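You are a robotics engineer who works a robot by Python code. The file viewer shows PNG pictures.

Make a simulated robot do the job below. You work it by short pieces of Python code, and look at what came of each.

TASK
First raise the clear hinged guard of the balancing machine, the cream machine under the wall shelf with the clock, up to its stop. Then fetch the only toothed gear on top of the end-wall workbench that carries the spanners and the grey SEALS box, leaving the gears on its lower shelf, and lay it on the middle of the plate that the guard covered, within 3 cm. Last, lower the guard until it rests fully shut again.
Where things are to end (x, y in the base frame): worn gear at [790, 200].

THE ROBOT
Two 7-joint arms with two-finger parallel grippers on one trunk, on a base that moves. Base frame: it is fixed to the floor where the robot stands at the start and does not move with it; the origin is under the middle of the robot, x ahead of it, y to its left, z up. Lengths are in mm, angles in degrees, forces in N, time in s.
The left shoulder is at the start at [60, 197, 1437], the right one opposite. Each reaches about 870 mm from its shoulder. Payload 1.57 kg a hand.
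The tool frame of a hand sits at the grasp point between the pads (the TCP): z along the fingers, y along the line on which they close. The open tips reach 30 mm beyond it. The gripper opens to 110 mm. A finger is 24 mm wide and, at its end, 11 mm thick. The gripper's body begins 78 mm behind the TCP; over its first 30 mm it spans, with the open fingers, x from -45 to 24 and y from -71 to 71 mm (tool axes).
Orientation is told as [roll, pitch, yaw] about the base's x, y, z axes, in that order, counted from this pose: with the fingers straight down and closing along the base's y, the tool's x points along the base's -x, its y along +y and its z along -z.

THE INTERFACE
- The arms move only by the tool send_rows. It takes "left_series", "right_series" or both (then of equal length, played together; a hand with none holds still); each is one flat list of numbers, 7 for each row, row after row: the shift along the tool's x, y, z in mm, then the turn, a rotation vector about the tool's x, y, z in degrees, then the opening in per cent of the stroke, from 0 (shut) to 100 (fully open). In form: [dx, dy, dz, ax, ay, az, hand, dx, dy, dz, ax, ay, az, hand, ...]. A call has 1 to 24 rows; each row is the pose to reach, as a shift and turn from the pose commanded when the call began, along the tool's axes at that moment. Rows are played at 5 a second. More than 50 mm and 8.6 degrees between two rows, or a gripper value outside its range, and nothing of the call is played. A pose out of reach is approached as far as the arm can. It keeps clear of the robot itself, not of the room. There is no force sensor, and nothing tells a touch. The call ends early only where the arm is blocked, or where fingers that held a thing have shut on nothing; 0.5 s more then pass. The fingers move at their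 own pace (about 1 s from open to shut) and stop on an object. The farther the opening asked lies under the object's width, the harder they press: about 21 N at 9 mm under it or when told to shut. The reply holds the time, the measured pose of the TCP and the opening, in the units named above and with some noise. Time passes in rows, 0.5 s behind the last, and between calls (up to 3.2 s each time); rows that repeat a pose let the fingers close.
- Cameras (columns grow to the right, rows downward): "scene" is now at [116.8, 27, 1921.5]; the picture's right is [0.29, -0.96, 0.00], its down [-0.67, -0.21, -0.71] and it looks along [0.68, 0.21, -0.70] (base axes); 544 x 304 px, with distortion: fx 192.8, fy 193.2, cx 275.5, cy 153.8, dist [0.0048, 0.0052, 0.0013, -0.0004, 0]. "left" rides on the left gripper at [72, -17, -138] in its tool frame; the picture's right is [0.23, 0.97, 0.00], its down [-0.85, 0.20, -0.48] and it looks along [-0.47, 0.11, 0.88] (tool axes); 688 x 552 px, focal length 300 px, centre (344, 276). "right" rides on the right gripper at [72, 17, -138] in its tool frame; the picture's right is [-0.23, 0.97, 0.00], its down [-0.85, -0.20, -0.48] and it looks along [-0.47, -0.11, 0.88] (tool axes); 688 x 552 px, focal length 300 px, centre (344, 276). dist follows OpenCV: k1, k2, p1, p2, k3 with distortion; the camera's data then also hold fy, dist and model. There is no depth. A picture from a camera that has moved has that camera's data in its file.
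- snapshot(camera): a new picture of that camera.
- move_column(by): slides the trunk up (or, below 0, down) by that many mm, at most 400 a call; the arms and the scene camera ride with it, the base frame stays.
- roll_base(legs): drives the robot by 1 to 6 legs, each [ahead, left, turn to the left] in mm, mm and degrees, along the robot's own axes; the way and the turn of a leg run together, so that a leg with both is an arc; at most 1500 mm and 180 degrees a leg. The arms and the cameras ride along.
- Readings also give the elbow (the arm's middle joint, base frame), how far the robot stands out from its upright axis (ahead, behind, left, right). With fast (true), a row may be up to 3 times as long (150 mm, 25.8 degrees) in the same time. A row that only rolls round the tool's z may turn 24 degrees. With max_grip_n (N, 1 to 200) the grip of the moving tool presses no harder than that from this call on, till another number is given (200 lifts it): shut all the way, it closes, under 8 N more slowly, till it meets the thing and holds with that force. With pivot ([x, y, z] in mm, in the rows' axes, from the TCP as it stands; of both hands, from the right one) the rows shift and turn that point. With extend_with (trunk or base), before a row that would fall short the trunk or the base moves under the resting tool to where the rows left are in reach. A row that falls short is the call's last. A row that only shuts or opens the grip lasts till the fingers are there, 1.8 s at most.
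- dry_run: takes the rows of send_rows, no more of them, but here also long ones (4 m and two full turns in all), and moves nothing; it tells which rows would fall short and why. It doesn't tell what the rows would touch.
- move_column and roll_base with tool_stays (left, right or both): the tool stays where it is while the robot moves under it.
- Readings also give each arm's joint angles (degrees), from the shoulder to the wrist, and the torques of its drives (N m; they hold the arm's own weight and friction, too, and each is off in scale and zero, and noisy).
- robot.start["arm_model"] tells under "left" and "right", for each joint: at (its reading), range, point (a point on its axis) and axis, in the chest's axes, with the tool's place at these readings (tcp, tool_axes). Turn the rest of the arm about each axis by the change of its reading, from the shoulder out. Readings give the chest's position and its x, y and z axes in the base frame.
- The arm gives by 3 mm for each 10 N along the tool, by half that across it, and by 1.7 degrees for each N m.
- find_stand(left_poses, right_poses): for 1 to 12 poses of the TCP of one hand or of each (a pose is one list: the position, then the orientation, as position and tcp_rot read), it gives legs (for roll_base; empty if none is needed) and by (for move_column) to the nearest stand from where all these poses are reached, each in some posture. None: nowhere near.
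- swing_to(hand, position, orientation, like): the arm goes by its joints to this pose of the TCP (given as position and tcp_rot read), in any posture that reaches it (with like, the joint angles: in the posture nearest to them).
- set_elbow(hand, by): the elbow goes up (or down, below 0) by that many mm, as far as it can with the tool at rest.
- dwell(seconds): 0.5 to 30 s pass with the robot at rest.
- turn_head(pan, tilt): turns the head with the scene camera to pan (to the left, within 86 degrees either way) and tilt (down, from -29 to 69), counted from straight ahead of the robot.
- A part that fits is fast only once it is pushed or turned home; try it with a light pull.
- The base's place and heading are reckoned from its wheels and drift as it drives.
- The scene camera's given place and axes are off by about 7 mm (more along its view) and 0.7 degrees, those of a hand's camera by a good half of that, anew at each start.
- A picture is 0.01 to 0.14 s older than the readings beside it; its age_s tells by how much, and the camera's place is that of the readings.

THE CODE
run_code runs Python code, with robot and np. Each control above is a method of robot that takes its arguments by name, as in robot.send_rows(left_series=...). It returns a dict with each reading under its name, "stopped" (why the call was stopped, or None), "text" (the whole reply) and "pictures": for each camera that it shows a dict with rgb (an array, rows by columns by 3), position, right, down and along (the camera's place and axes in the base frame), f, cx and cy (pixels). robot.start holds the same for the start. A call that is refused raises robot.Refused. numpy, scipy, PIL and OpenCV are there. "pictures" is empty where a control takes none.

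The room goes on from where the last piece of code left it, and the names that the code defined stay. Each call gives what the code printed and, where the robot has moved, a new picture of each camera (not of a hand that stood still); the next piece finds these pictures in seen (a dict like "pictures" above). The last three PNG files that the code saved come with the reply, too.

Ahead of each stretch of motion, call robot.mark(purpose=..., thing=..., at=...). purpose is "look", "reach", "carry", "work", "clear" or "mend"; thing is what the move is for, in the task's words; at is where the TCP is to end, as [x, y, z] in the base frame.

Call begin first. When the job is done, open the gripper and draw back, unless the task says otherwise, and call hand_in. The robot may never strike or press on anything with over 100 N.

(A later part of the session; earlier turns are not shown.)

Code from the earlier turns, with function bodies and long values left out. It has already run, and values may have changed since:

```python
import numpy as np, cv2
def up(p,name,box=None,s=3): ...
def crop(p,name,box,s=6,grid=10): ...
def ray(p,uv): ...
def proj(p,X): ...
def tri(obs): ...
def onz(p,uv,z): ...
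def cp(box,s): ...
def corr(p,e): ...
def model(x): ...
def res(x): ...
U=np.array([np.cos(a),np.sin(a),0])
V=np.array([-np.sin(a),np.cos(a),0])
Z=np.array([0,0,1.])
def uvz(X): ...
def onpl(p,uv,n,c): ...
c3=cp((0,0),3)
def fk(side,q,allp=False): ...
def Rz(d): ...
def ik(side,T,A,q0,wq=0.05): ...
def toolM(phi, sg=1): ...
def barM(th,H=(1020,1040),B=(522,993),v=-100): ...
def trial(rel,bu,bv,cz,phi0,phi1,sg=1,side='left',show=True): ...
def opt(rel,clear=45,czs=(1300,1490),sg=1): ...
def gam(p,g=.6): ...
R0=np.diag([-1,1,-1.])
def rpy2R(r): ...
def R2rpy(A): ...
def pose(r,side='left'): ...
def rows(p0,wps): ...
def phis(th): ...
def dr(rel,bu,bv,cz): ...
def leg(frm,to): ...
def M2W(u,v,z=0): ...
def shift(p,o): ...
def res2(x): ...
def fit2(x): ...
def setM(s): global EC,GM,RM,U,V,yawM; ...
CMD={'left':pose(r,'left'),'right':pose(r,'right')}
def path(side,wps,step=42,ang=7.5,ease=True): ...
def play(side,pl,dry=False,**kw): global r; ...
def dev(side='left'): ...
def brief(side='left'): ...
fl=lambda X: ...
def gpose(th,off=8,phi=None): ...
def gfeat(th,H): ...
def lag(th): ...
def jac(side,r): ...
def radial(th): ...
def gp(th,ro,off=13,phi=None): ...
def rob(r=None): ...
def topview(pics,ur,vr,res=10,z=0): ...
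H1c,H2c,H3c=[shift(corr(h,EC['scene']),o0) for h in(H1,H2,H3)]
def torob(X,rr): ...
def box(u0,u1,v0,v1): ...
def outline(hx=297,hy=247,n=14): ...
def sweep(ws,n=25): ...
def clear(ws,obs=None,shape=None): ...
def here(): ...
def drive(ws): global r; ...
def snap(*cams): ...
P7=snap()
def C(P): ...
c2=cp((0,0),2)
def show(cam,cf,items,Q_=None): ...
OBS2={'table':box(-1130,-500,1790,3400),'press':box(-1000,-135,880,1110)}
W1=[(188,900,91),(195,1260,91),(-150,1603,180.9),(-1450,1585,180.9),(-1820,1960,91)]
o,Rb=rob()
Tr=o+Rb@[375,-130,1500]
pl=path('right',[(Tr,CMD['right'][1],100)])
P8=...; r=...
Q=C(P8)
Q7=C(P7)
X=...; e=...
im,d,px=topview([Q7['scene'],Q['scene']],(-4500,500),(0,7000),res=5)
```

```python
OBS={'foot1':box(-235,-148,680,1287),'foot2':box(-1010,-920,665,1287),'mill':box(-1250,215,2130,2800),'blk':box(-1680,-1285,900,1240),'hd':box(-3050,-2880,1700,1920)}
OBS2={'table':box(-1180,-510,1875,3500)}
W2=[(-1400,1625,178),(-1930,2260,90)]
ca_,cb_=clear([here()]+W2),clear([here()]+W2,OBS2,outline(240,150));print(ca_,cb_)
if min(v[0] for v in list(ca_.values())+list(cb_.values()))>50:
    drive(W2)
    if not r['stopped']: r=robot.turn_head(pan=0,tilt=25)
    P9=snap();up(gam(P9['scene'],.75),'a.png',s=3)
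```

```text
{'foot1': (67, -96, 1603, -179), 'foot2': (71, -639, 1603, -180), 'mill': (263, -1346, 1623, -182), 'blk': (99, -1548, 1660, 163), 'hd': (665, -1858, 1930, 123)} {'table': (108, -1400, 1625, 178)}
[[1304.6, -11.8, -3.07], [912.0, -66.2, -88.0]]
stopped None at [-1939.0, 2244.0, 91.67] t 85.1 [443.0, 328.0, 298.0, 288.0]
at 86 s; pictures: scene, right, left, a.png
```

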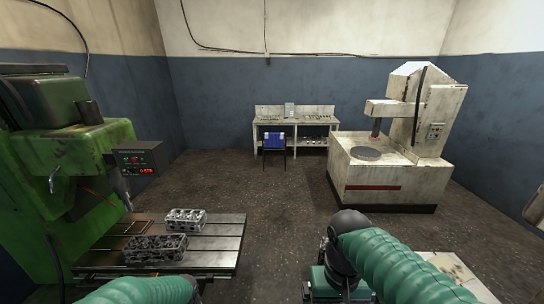

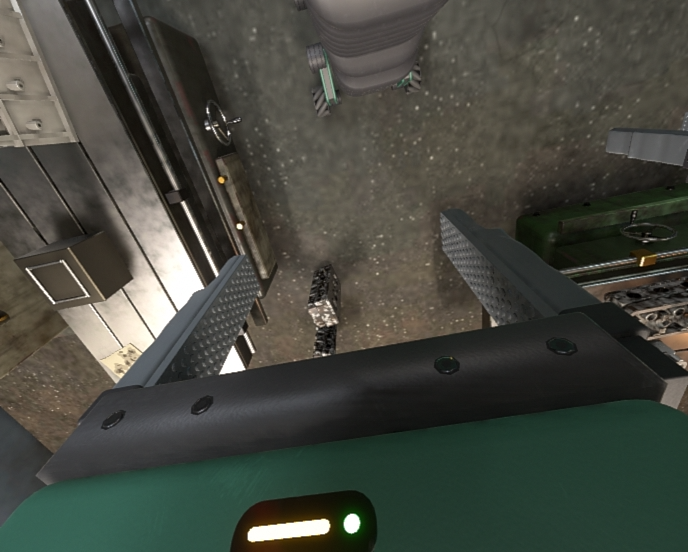

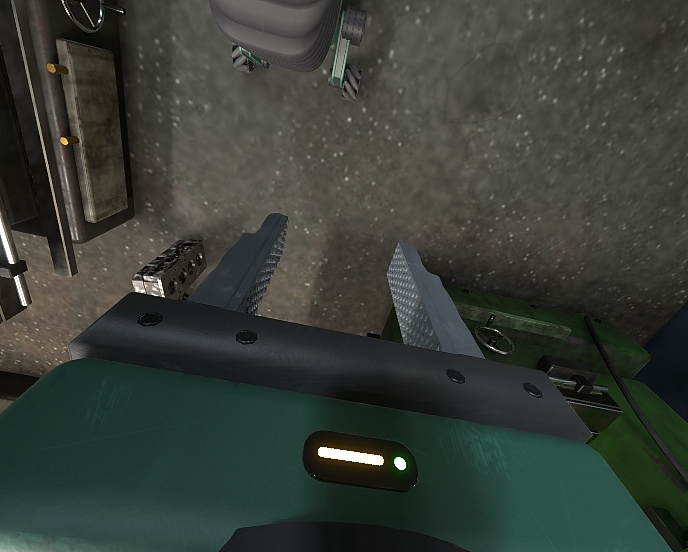

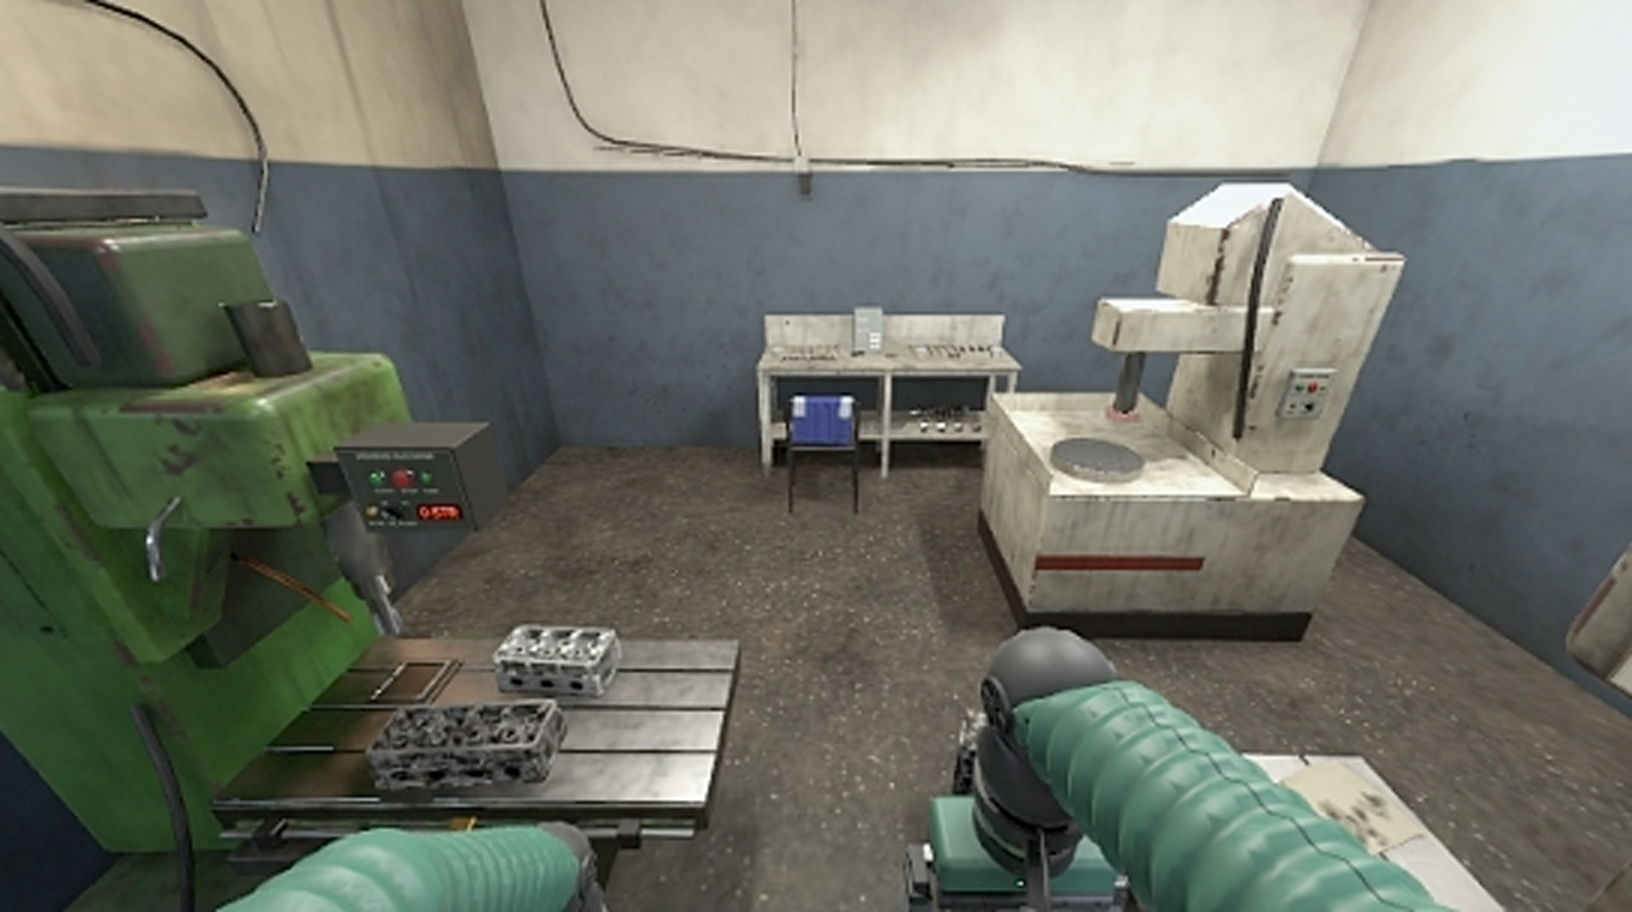

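```python
Q9=Q=C(P9)
show('scene',c3,[('gtable N',(708,808),605),('gtable F',(739,641),605),('chair L',(791,513),0),('chair R',(856,513),0),('bench L',(767,477),0),('bench M',(885,477),0),('cream NL',(1022,640),0),('cream FL',(978,535),0),('cream NR',(1302,641),0),('wall',(700,446),0)])
idn=lambda a,b:(a,b)
show('left',idn,[('head',(205,240),0),('head',(207,268),0),('head',(178,238),0),('head top',(186,298),350)])
show('right',idn,[('head',(331,263),0),('head',(341,283),0),('head top',(339,324),400),('head2',(336,330),0)])
crop(P9['scene'],'a.png',(245,95,350,180),s=12);
```

```text
scene gtable N [-2264.5  3309.2   605. ]
scene gtable F [-2280.9  3892.8   605. ]
scene chair L [-2269.3  5768.7     0. ]
scene chair R [-1828.2  5776.      0. ]
scene bench L [-2494.6  6301.4     0. ]
scene bench M [-1595.   6315.8     0. ]
scene cream NL [-1044.8  4578.6     0. ]
scene cream FL [-1059.5  5516.6     0. ]
scene cream NR [ 309.9 4605.3   -0. ]
scene wall [-3134.2  6872.6     0. ]
left head [-1609.7  3307.8     0. ]
left head [-1626.4  3470.7     0. ]
left head [-1476.   3331.9    -0. ]
left head top [-1672.4  3420.5   350. ]
right head [-1598.   3305.6     0. ]
right head [-1628.5  3453.6     0. ]
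right head top [-1619.9  3464.7   400. ]
right head2 [-1518.7  3808.6     0. ]
at 86 s; pictures: a.png
```

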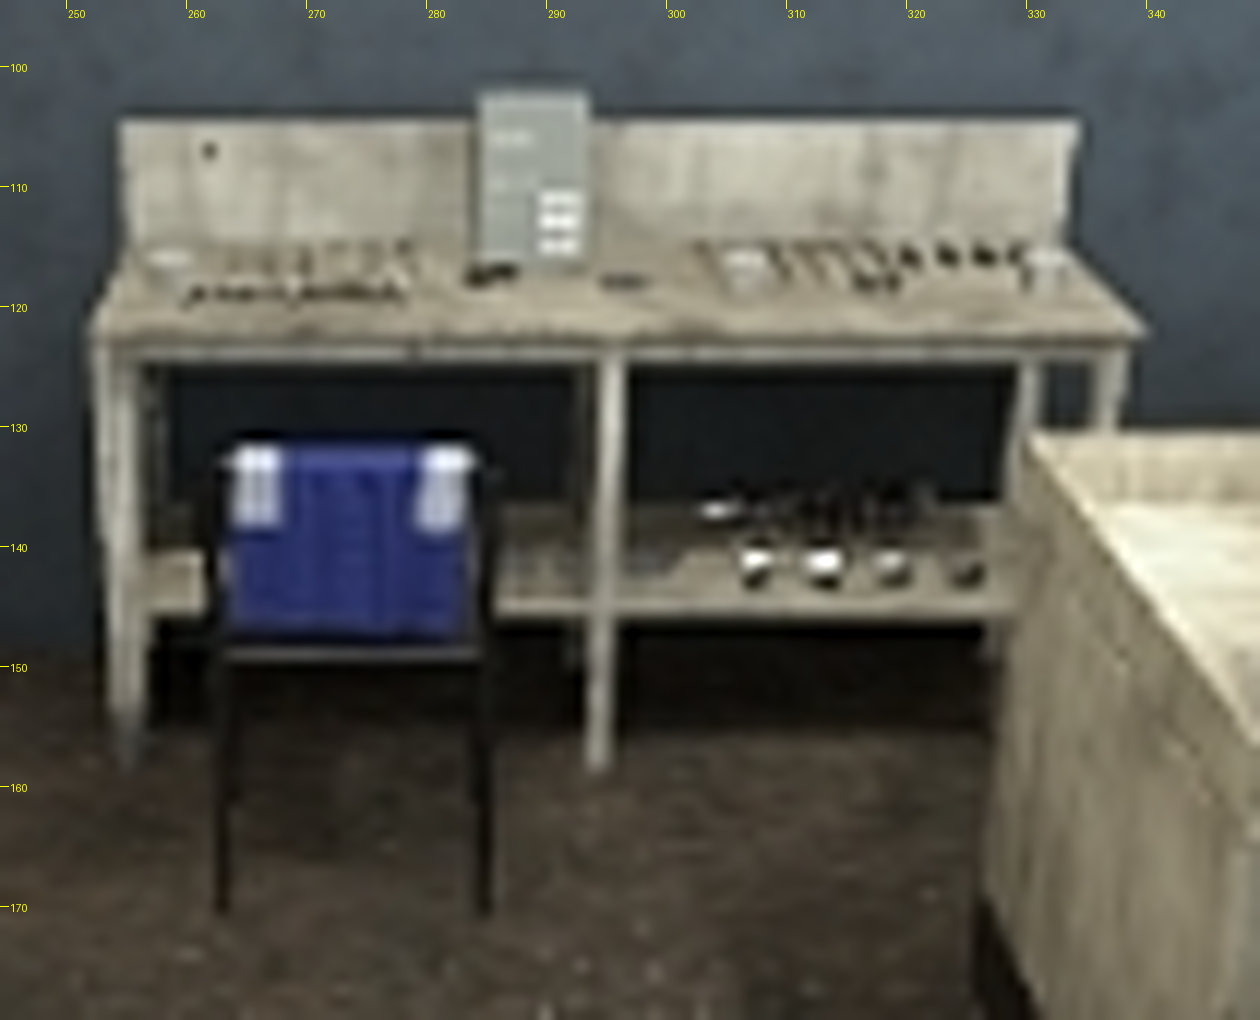

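```python
OBS={'head':box(-1660,-1450,3290,3480),'head2':box(-1580,-1380,3600,3860),'chair':box(-2290,-1810,5740,6250),'cream':box(-1080,320,4560,5530),'gbase':box(-4000,-2570,3200,4050)}
OBS2={'gtable':box(-3500,-2262,3280,3900)}
W3=[(-2008,2950,91),(-2025,4150,91),(-1490,5300,91)]
ca_,cb_=clear([here()]+W3),clear([here()]+W3,OBS2,outline(240,150));print(ca_,cb_)
if min(v[0] for v in list(ca_.values())+list(cb_.values()))>50:
    robot.mark(purpose='reach',thing='worn gear on the end-wall workbench',at=fl(M2W(-1570,6550,900)))
    drive(W3)
    if not r['stopped']: r=robot.turn_head(pan=0,tilt=42)
    P10=snap();up(gam(P10['scene'],.85),'a.png',s=3)
```

```text
{'head': (105, -2014, 3400, 91), 'head2': (175, -1980, 4246, 91), 'chair': (162, -1490, 5300, 91), 'cream': (158, -1490, 5300, 91), 'gbase': (298, -2019, 3750, 91)} {'gtable': (90, -2019, 3700, 91)}
[[707.4, 52.4, -0.67], [1200.1, -3.9, 0.0], [1140.5, -555.0, 0.0]]
stopped None at [-1446.6, 5295.2, 90.27] t 101.8 [443.0, 318.0, 307.0, 294.0]
at 103 s; pictures: scene, right, left, a.png
```

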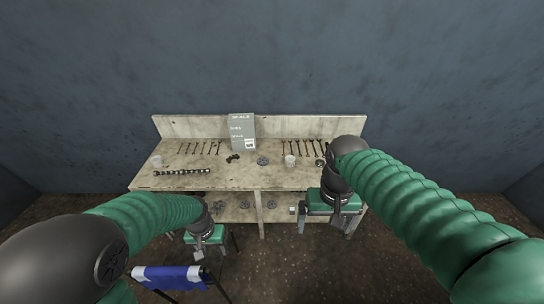

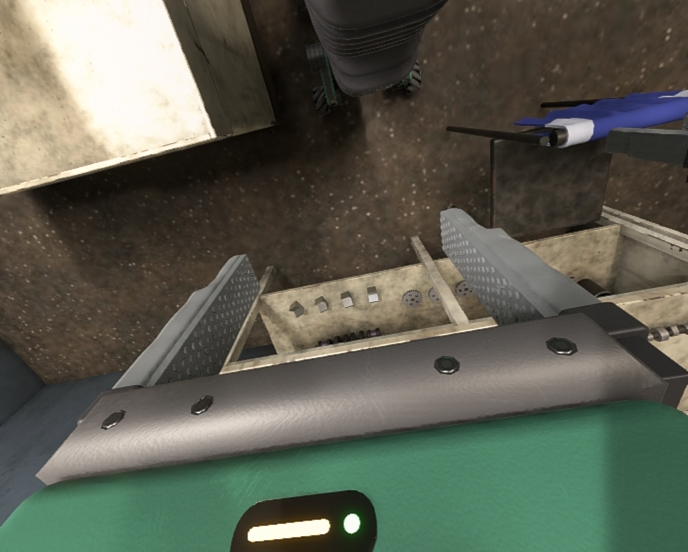

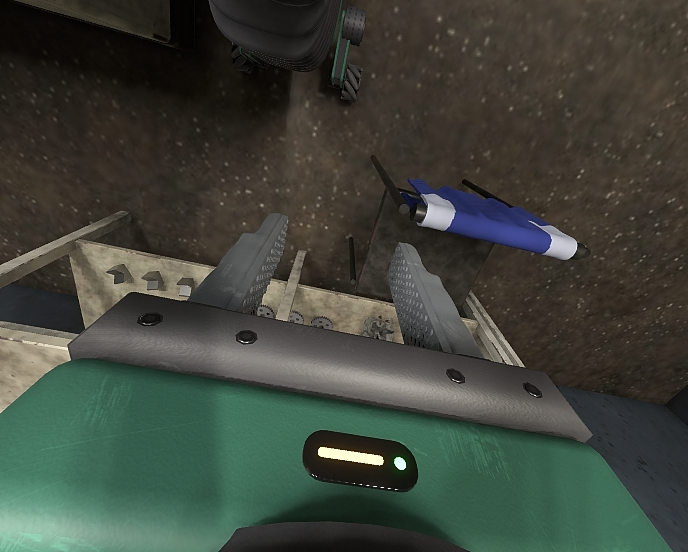

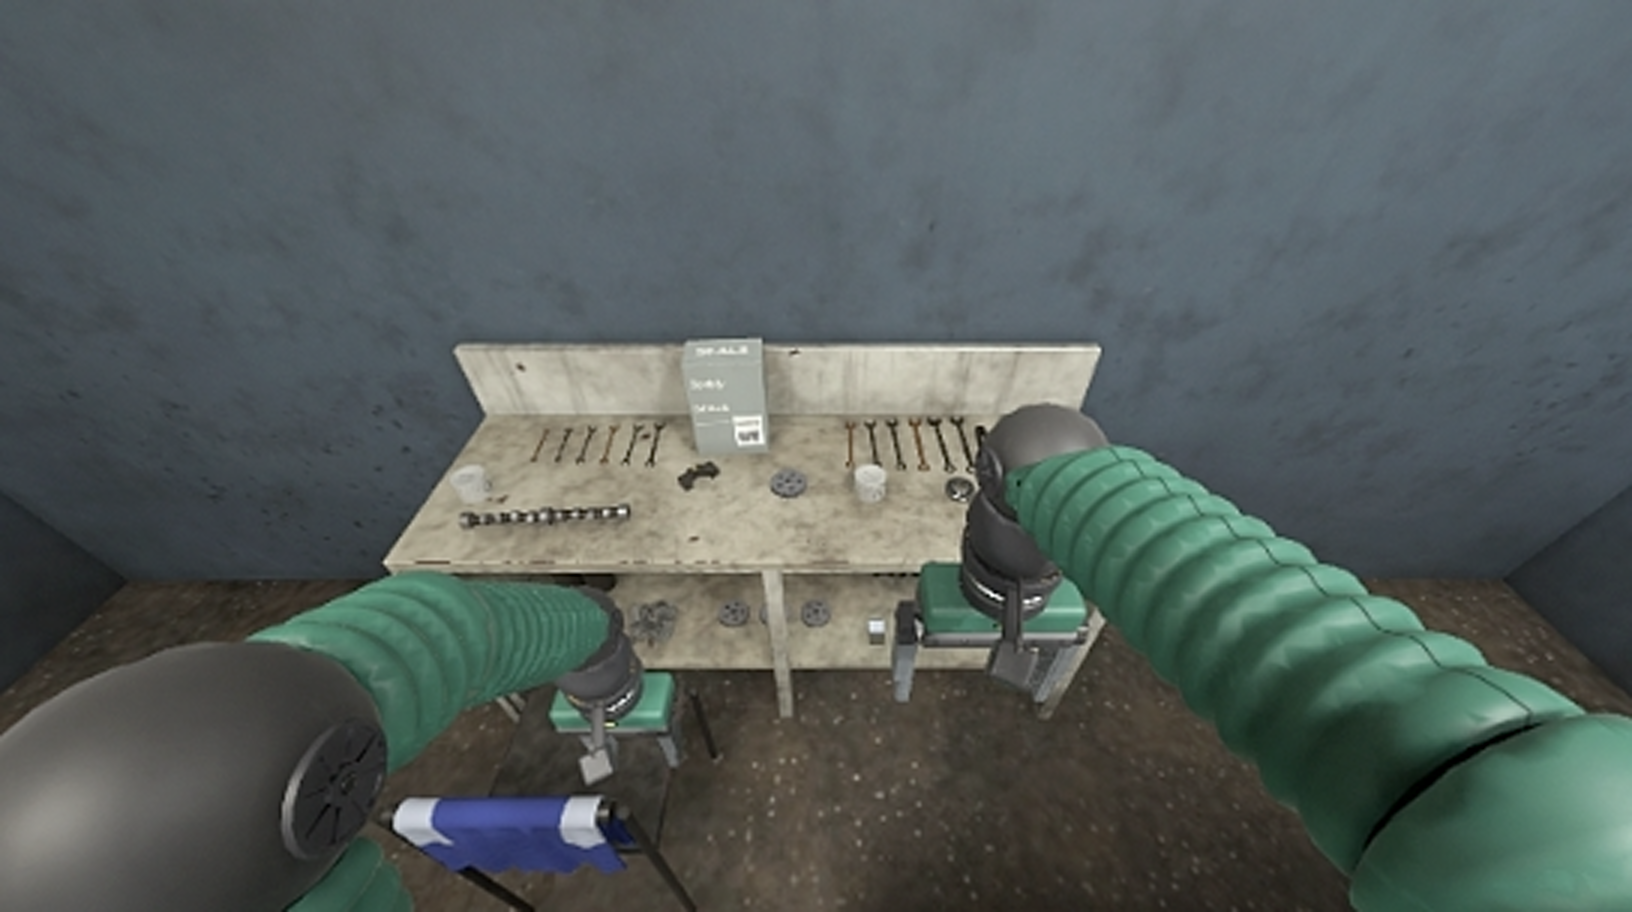

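```python
Q10=Q=C(P10)
show('scene',c3,[('legM',(786,717),0),('legR',(1043,718),0),('legL',(520,720),0),('chair front',(715,760),0)])
show('right',idn,[('legM',(415,237),0),('legR',(272,267),0),('chair rear',(447,129),0),('cream',(274,124),0),('cream',(240,0),0)])
show('left',idn,[('legM',(301,250),0),('legR',(128,211),0),('chair rear',(373,156),0),('chair front',(351,237),0),('cream',(193,54),0)])
for n,obs in{'chair top':[(Q['right'],(556,137)),(Q['left'],(405,208)),(Q['scene'],c3(617,812))],'legM top':[(Q['right'],(461,322)),(Q['scene'],c3(772,572))],'cam end':[(Q['right'],(652,334)),(Q['scene'],c3(627,511))]}.items():
    X,e=tri(obs);print(n,uvz(X),e)
for v in(6230,6260,6290):print('edge',uvz(onpl(Q['scene'],c3(772,562),V,v)))
for z in(840,870,900):show('scene',c3,[('gear',(789,481),z),('gl',(771,481),z),('gr',(807,481),z),('box',(767,452),z),('mug',(868,497),z)])
crop(P10['scene'],'a.png',(215,105,335,215),s=10);
```

```text
scene legM [-1585.2  6290.9     0. ]
scene legR [-709.4 6283.2    0. ]
scene legL [-2487.2  6289.1     0. ]
scene chair front [-1808.   6154.4    -0. ]
right legM [-1588.   6296.9     0. ]
right legR [-717.7 6294.     0. ]
right chair rear [-1805.9  5772.6     0. ]
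right cream [-990.5 5559.8    0. ]
right cream [-1007.1  5094.5     0. ]
left legM [-1574.6  6290.4     0. ]
left legR [-719.2 6279.9   -0. ]
left chair rear [-1813.2  5762.6     0. ]
left chair front [-1810.7  6160.1     0. ]
left cream [-1032.8  5567.4     0. ]
chair top [-1801.5  5750.6   865.3] [1.6, 3.5, 3.5]
legM top [-1581.1  6296.4   801.8] [0.5, 0.5]
cam end [-1800.3  6091.2  1210.8] [27.1, 27.1]
edge [-1568.2  6230.    928.4]
edge [-1572.7  6260.    889.6]
edge [-1577.3  6290.    850.8]
scene gear [-1549.4  6580.2   840. ]
scene gl [-1599.9  6580.5   840. ]
scene gr [-1498.9  6579.9   840. ]
scene box [-1619.9  6703.    840. ]
scene mug [-1331.4  6516.7   840. ]
scene gear [-1546.7  6549.6   870. ]
scene gl [-1595.8  6549.9   870. ]
scene gr [-1497.5  6549.3   870. ]
scene box [-1615.3  6669.1   870. ]
scene mug [-1334.4  6487.8   870. ]
scene gear [-1543.9  6518.9   900. ]
scene gl [-1591.7  6519.3   900. ]
scene gr [-1496.1  6518.6   900. ]
scene box [-1610.7  6635.3   900. ]
scene mug [-1337.4  6458.8   900. ]
at 103 s; pictures: a.png
```

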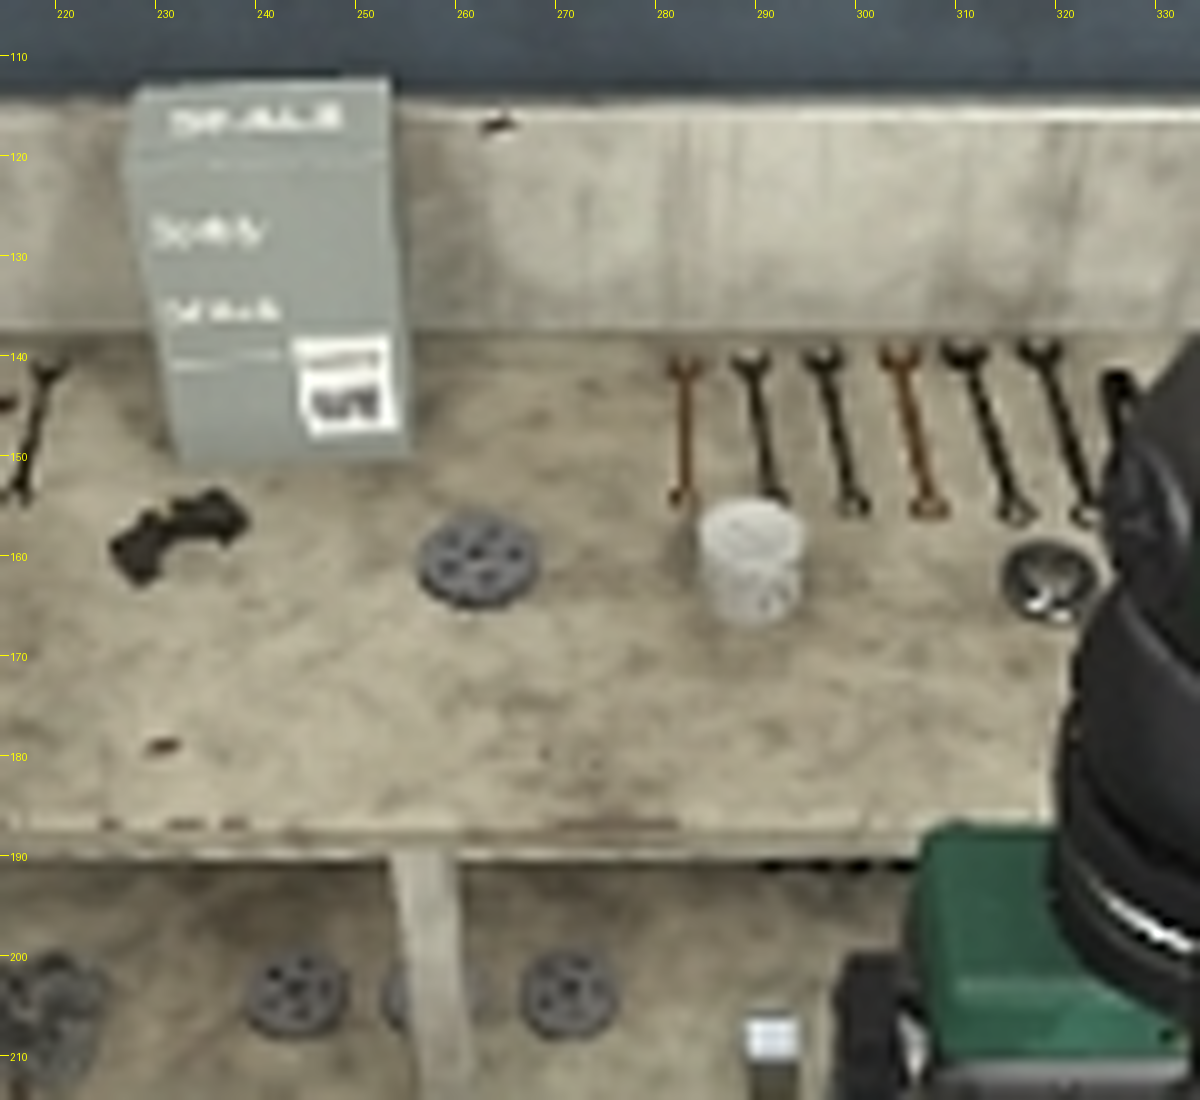

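```python
OBS={'chair':box(-2290,-1790,5735,6200),'cream':box(-1035,320,4560,5570),'bench':box(-2520,-680,6278,6900)}
W4=[(-1400,5925,90)];print(clear([here()]+W4))
robot.mark(purpose='reach',thing='worn gear',at=fl(M2W(-1548,6560,890)))
drive(W4)
if not r['stopped']:
    r=robot.move_column(by=-220);print(r['text'])
    for s in('left','right'):CMD[s]=pose(r,s)
P11=snap();crop(P11['scene'],'a.png',(170,130,350,290),s=7);up(gam(P11['left'],.8),'b.png',s=2)
```

```text
{'chair': (105, -1437, 5426, 90), 'cream': (122, -1404, 5873, 90), 'bench': (56, -1400, 5925, 90)}
[[630.1, -48.3, -0.27]]
stopped None at [-1399.2, 5929.2, 89.57] t 107.1 [444.0, 320.0, 306.0, 294.0]
t: 110.4
left_position: [-3816.6, 5292.8, 1071.1]
left_tcp_rot: [0.2, 0.0, 110.7]
left_opening: 65.9
left_joint angles: [0.8, 18.2, -2.2, 127.4, 0.9, 34.2, -3.8]
left_joint torques: [-0.54, -8.83, 0.42, -4.81, -0.21, -0.04, -0.12]
left_elbow: [-3734.2, 5105.6, 1551.8]
right_position: [-3489.8, 5392.2, 1283.3]
right_tcp_rot: [0.0, 0.2, 111.0]
right_opening: 109.9
right_joint angles: [-10.6, -4.5, 1.7, 110.7, 0.1, 73.8, 12.2]
right_joint torques: [-0.17, -5.03, 0.3, -6.6, 0.01, 0.19, 0.03]
right_elbow: [-3321.9, 5134.3, 1577.9]
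trunk travel left (down, up): [-761.0, 229.0]
robot x, y, heading: [-3477.9, 5001.8, 111.1]
stands out: [442.0, 320.0, 306.0, 294.0]
chest position: [-3477.8, 4999.9, 1266.8]
chest axes: [[-0.3572, 0.934, -0.0014], [-0.934, -0.3572, -0.0002], [-0.0007, 0.0012, 1.0]]
head pan, tilt: [0.0, 41.9]
at 110 s; pictures: scene, right, left, a.png, b.png
```

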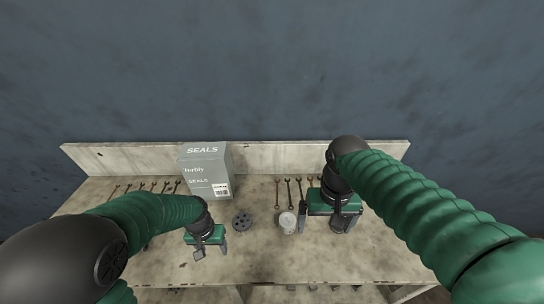

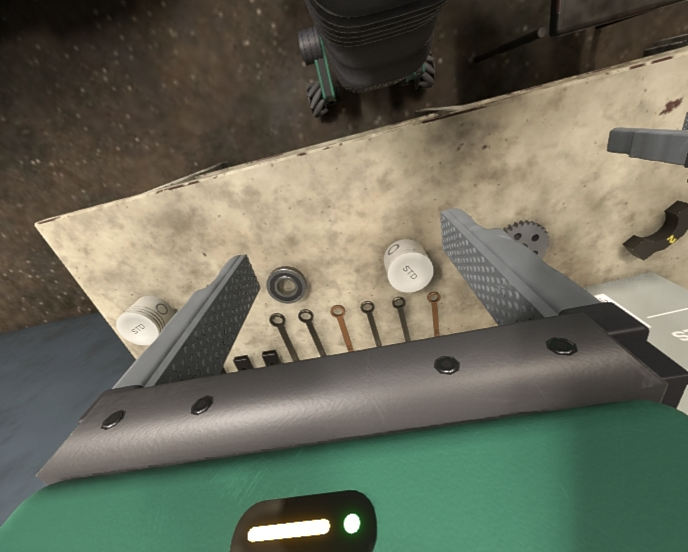

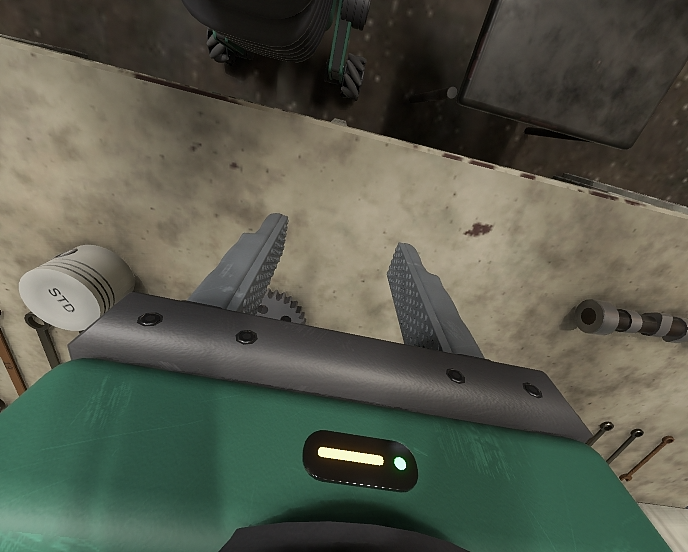

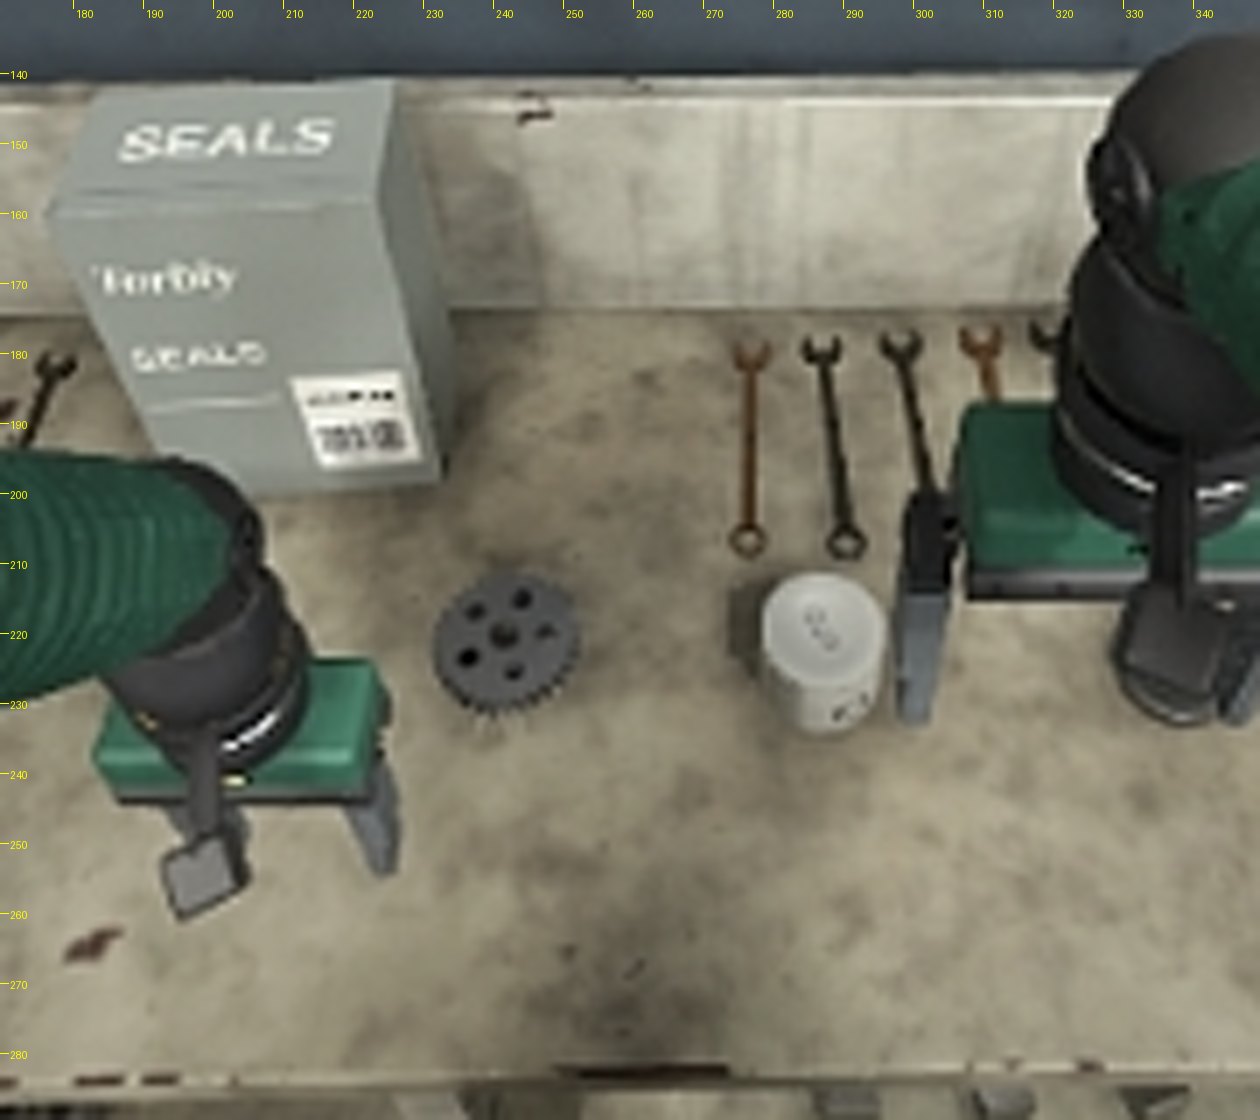

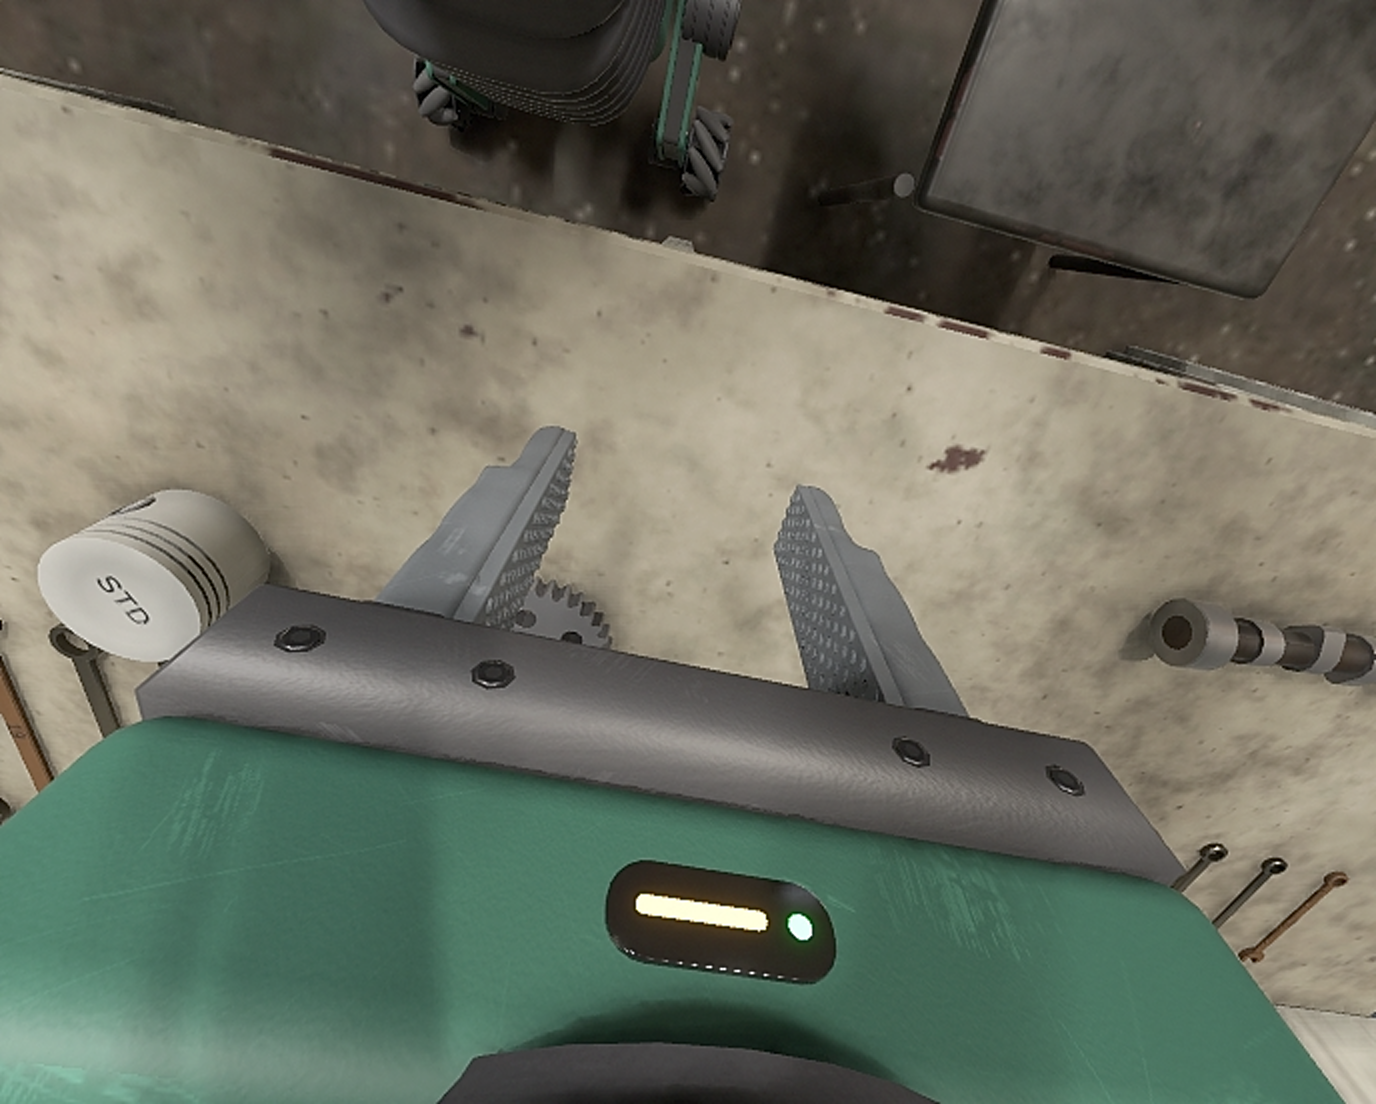

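```python
Q11=Q=C(P11);c7=cp((170,130),7)
for n,obs in{'chip':[(Q['left'],c2(958,459)),(Q['right'],(671,105)),(Q['scene'],c7(93,946))],
 'spanner2':[(Q['left'],c2(70,639)),(Q['right'],(399.3,302.3)),(Q['scene'],c7(846,543))],
 'hole near':[(Q['left'],c2(525,620)),(Q['scene'],c7(514,671))],'hole left':[(Q['left'],c2(571,640)),(Q['scene'],c7(468,657)),(Q['right'],(535.5,238))],
 'piston':[(Q['left'],c2(125,602)),(Q['right'],(410,272)),(Q['scene'],c7(823,629))]}.items():
    X,e=tri(obs);print(n,uvz(X),e)
for z in(850,865):show('scene',c7,[('gear',(505,636),z),('gl',(431,645),z),('gr',(581,630),z),('box',(442,482),z-15)])
crop(P11['right'],'a.png',(485,200,570,275),s=12);crop(P11['left'],'b.png',(240,270,325,340),s=12);
```

```text
chip [-1773.4  6337.6   877.9] [1.8, 1.6, 2.8]
spanner2 [-1308.6  6538.1   954.2] [17.6, 4.9, 15.1]
hole near [-1539.8  6494.7   896.6] [1.1, 1.1]
hole left [-1571.2  6504.1   897.1] [1.6, 2.1, 0.6]
piston [-1334.9  6494.4   942.7] [0.7, 1.6, 2.3]
scene gear [-1557.7  6546.4   850. ]
scene gl [-1609.9  6540.5   850. ]
scene gr [-1503.3  6550.    850. ]
scene box [-1626.   6688.5   835. ]
scene gear [-1555.   6538.2   865. ]
scene gl [-1606.4  6532.5   865. ]
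scene gr [-1501.5  6541.7   865. ]
scene box [-1622.2  6678.2   850. ]
at 110 s; pictures: a.png, b.png
```

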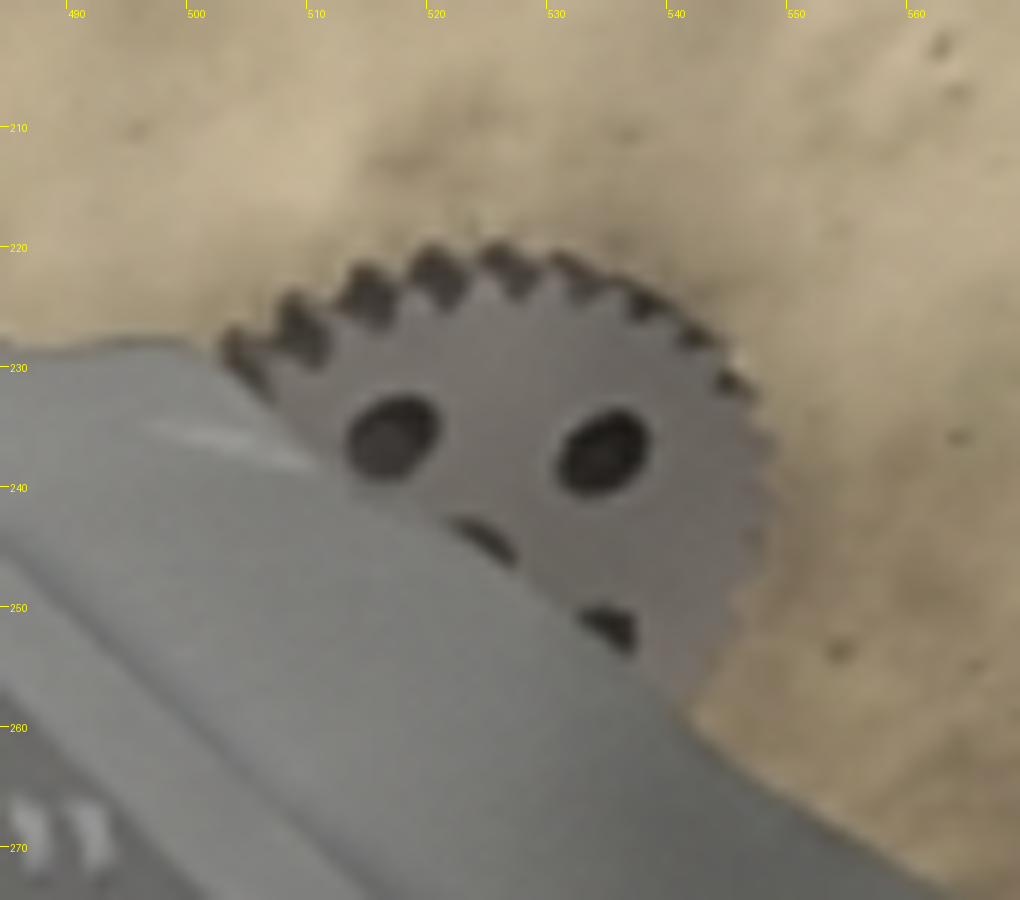

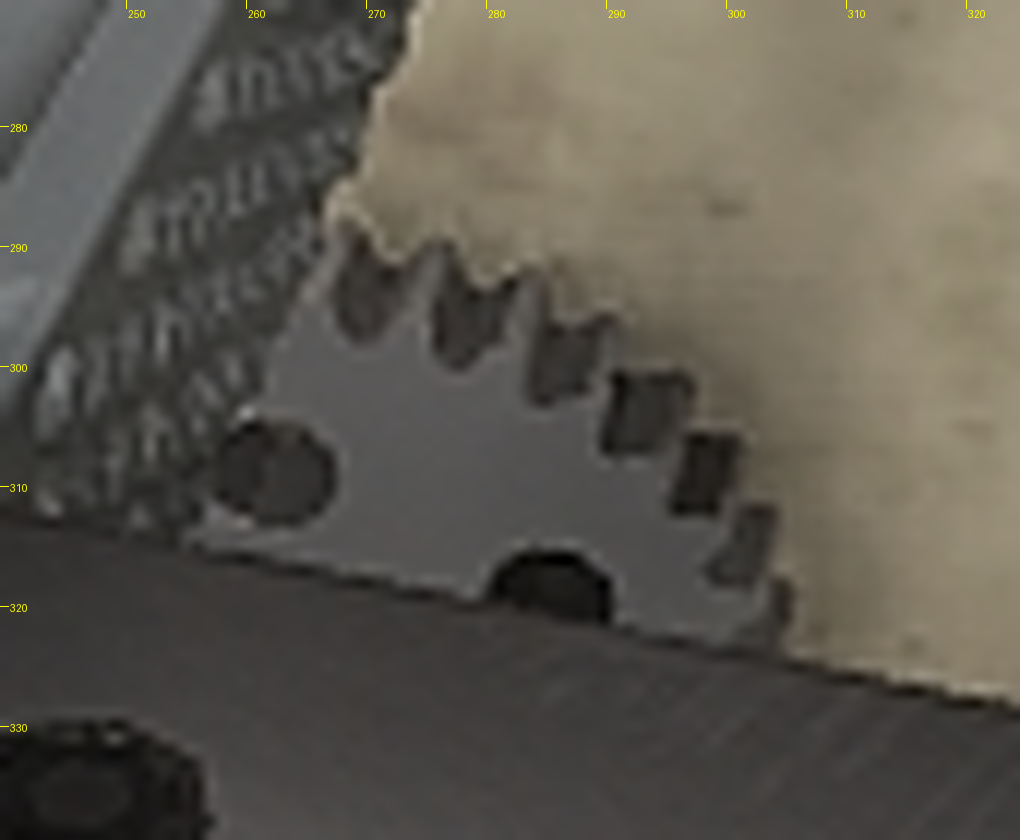

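```python
Ag=RM@Rz(90)@R0
gc=uvz(onz(Q['scene'],c7(505,636),895));print(gc)
pl=path('left',[(M2W(-1575,6455,1025),Ag,95),(M2W(gc[0],gc[1]-1,968),Ag,100)])
d=play('left',pl+[(M2W(gc[0],gc[1],908),Ag,100)],dry=True)
if 'every row' in d['text']:
    robot.mark(purpose='reach',thing='worn gear',at=fl(M2W(gc[0],gc[1],910)))
    play('left',pl);brief()
    P12=snap();r12=r;crop(gam(P12['left'],.8),'a.png',(200,130,480,350),s=5,grid=20)
```

```text
[-1549.6  6521.9   895. ]
8 every row is in reach
t 112.3 pos [-3835.9, 5497.1, 965.5] uvz [-1550.4  6521.4   965.5] open 109.9 dev [-0.5  0.7  2.5] [ 0.2 -0.  -0.3] 
 q [-4.9, 58.5, -1.2, 75.0, 1.7, 46.4, 3.8] tau [-0.37, -17.29, 0.98, -5.49, -0.15, -0.09, -0.22] chest [-3476.6, 5001.1, 1266.2]
at 112 s; pictures: scene, left, a.png
```

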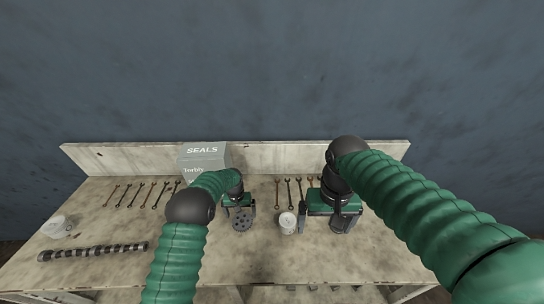

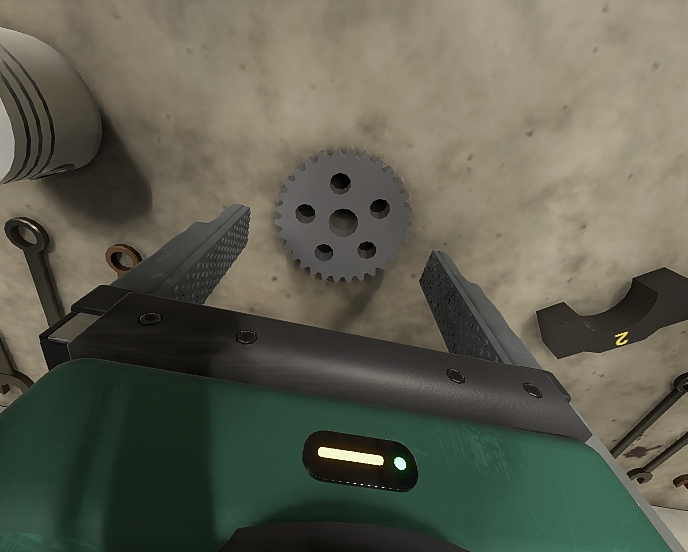

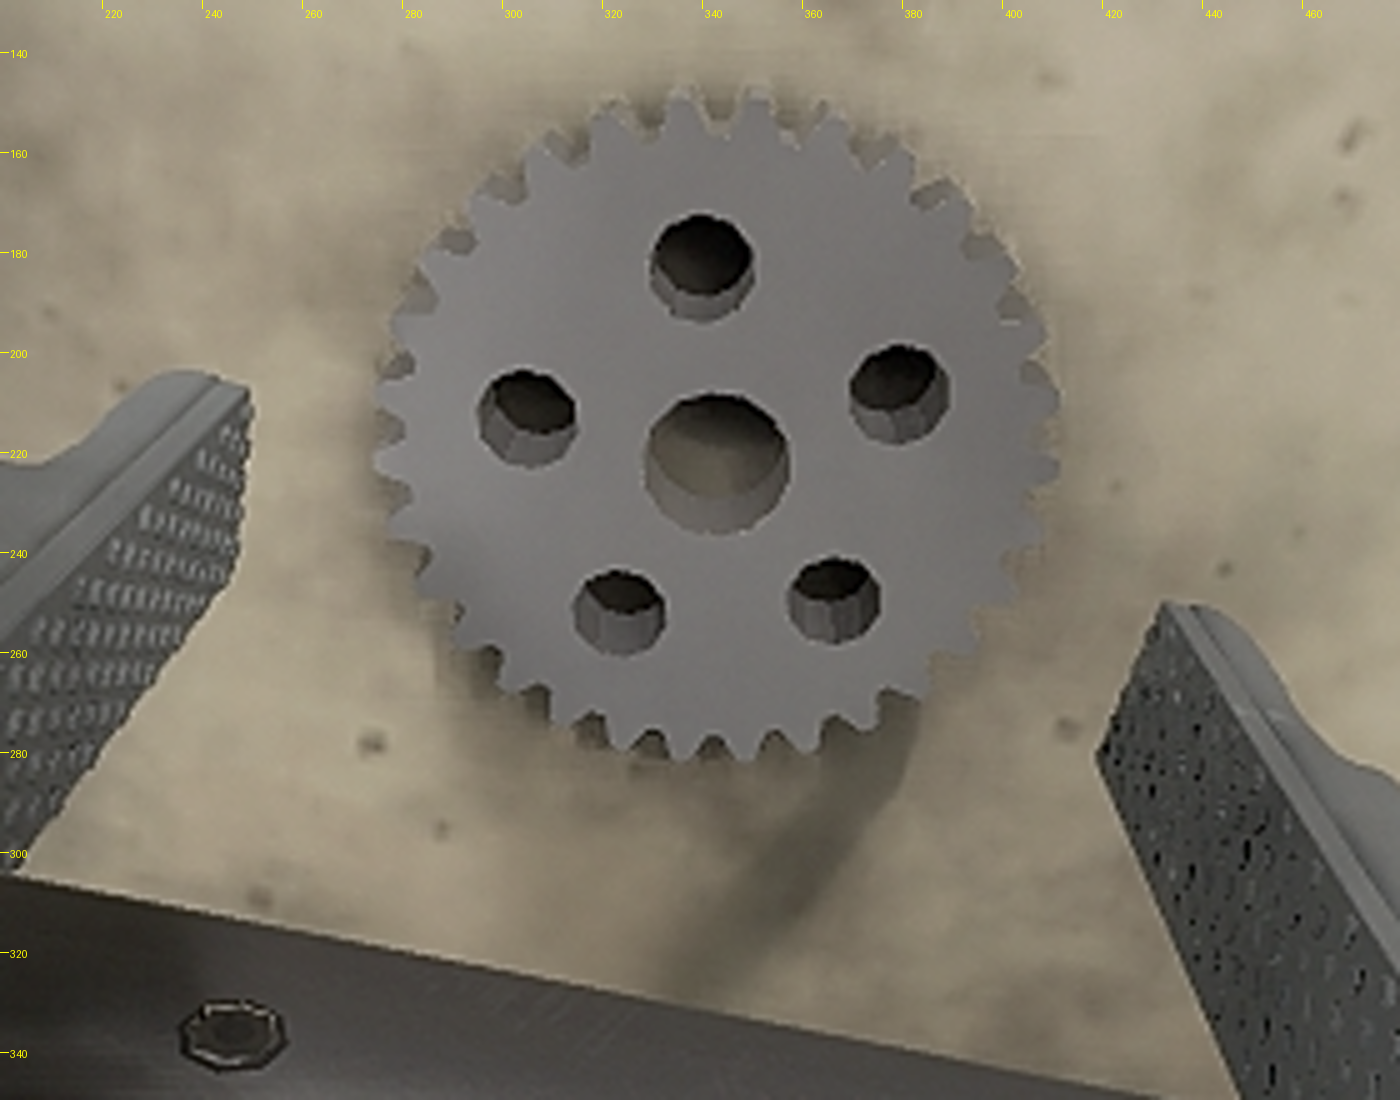

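```python
Q12=C(P12);c5=cp((200,130),5);q=Q12['left'];T,A=pose(r12)
X,e=tri([(q,c5(702,268)),(Q11['left'],cp((240,270),12)(273,474))]);print('hole',uvz(X),e)
X,e=tri([(q,c5(702,268)),(Q11['left'],cp((240,270),12)(273,474)),(Q11['right'],cp((485,200),12)(392,437))]);print('hole',uvz(X),e)
tool=lambda X:A.T@(X-T)
tips=np.array([tool(onpl(q,c5(*p),A[:,2],(T+30*A[:,2])@A[:,2])) for p in[(250,390),(236,575),(1163,602),(1096,757)]]);print(tips,tips.mean(0))
for z in(888,894,900):
    H=np.array([tool(onz(q,c5(*p),z)) for p in[(702,268),(899,395),(835,600),(620,613),(528,418)]]).mean(0)
    rim=np.array([tool(onz(q,c5(*p),z)) for p in[(376,393),(375,461),(1060,398),(1058,466),(682,761),(746,762),(680,98),(757,99)]])
    print(z,H,tool(onz(q,c5(717,464),z)),np.linalg.norm(rim-H,axis=1))
    far=onz(q,c5(717,534),z);o_,d_=ray(q,c5(717,499));print(' thick',z-(o_+d_*((far-o_)@V)/(d_@V))[2])
# bench height by texture match between the two left pictures
def ortho(p,z,ur=(-1790,-1400),vr=(6345,6450),res=1):
    return np.array(topview([p],(ur[0]+1,ur[1]),vr,res=res,z=z)[0]).astype(np.float32).mean(2)
def orth(p,z,u0,u1,v0,v1,res=1.):
    UU,VV=np.meshgrid(np.arange(u0,u1,res),np.arange(v0,v1,res));D=UU[...,None]*U+VV[...,None]*V+Z*z-p['position'];zc=D@p['along']
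    g=cv2.remap(p['rgb'].astype(np.float32).mean(2),(p['f']*(D@p['right'])/zc+p['cx']).astype(np.float32),(p['f']*(D@p['down'])/zc+p['cy']).astype(np.float32),cv2.INTER_LINEAR)
    return cv2.GaussianBlur(g,(0,0),1.2)-cv2.GaussianBlur(g,(0,0),8)
for z in(872,876,880,884):
    a_=orth(Q11['left'],z,-1680,-1590,6400,6460);b_=orth(q,z,-1695,-1575,6385,6475)
    m=cv2.matchTemplate(b_,a_,cv2.TM_CCOEFF_NORMED);print(z,round(float(m.max()),2),np.array(np.unravel_index(m.argmax(),m.shape))-15)
```

```text
hole [-1540.7  6489.1   901.5] [0.4, 0.4]
hole [-1539.9  6491.2   897.1] [1.7, 0.9, 1.2]
[[ 13.4 -58.4  30. ]
 [-10.6 -58.2  30. ]
 [ 12.8  55.4  30. ]
 [-10.4  55.1  30. ]] [ 1.3 -1.5 30. ]
888 [ 1.5  0.3 77.5] [ 1.6  0.3 77.5] [52.1 52.2 52.3 52.1 52.7 52.7 52.1 52. ]
 thick 15.714407476212841
894 [ 3.5 -0.2 71.5] [ 3.6 -0.1 71.5] [50.7 50.8 50.9 50.7 51.2 51.3 50.7 50.6]
 thick 15.286804415605843
900 [ 5.5 -0.6 65.5] [ 5.5 -0.6 65.5] [49.2 49.4 49.5 49.3 49.8 49.8 49.3 49.2]
 thick 14.859201355000891
872 0.82 [-8 -5]
876 0.81 [-5 -3]
880 0.79 [-3 -2]
884 0.77 [ 0 -1]
at 112 s; pictures: none, as the robot has not moved
```

```python
Tg=T+A@[3.3,0.8,0];Tg[2]=915
pl=[(Tg+Z*36,Ag,100),(Tg+Z*20,Ag,100),(Tg+Z*8,Ag,100),(Tg,Ag,100)]
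play('left',pl);brief()
P13=snap('left');r13=r
if not r['stopped'] and r['left_position'][2]<917.5:
    play('left',[(Tg,Ag,70)]);brief()
P14=snap('left');r14=r
crop(gam(P13['left'],.8),'a.png',(200,130,480,350),s=4,grid=20);crop(gam(P14['left'],.8),'b.png',(200,130,480,350),s=4,grid=20);
```

```text
t 113.6 pos [-3837.2, 5493.9, 915.0] uvz [-1552.8  6518.9   915. ] open 109.9 dev [-0.8  1.6  0. ] [ 0.3 -0.2 -0.2] 
 q [-4.6, 64.8, -1.1, 73.3, 1.8, 41.6, 3.6] tau [-0.86, -17.93, 0.45, -4.78, -0.16, -0.09, -0.19] chest [-3476.5, 5001.0, 1266.2]
t 114.1 pos [-3837.0, 5494.1, 914.7] uvz [-1552.5  6519.    914.7] open 99.3 dev [-0.9  1.3  0.3] [ 0.3 -0.1 -0.2] 
 q [-4.6, 64.9, -1.0, 73.1, 1.8, 41.7, 3.6] tau [-0.33, -17.35, 0.08, -5.05, -0.29, -0.17, -0.14] chest [-3476.4, 5001.0, 1266.2]
at 114 s; pictures: scene, left, a.png, b.png
```

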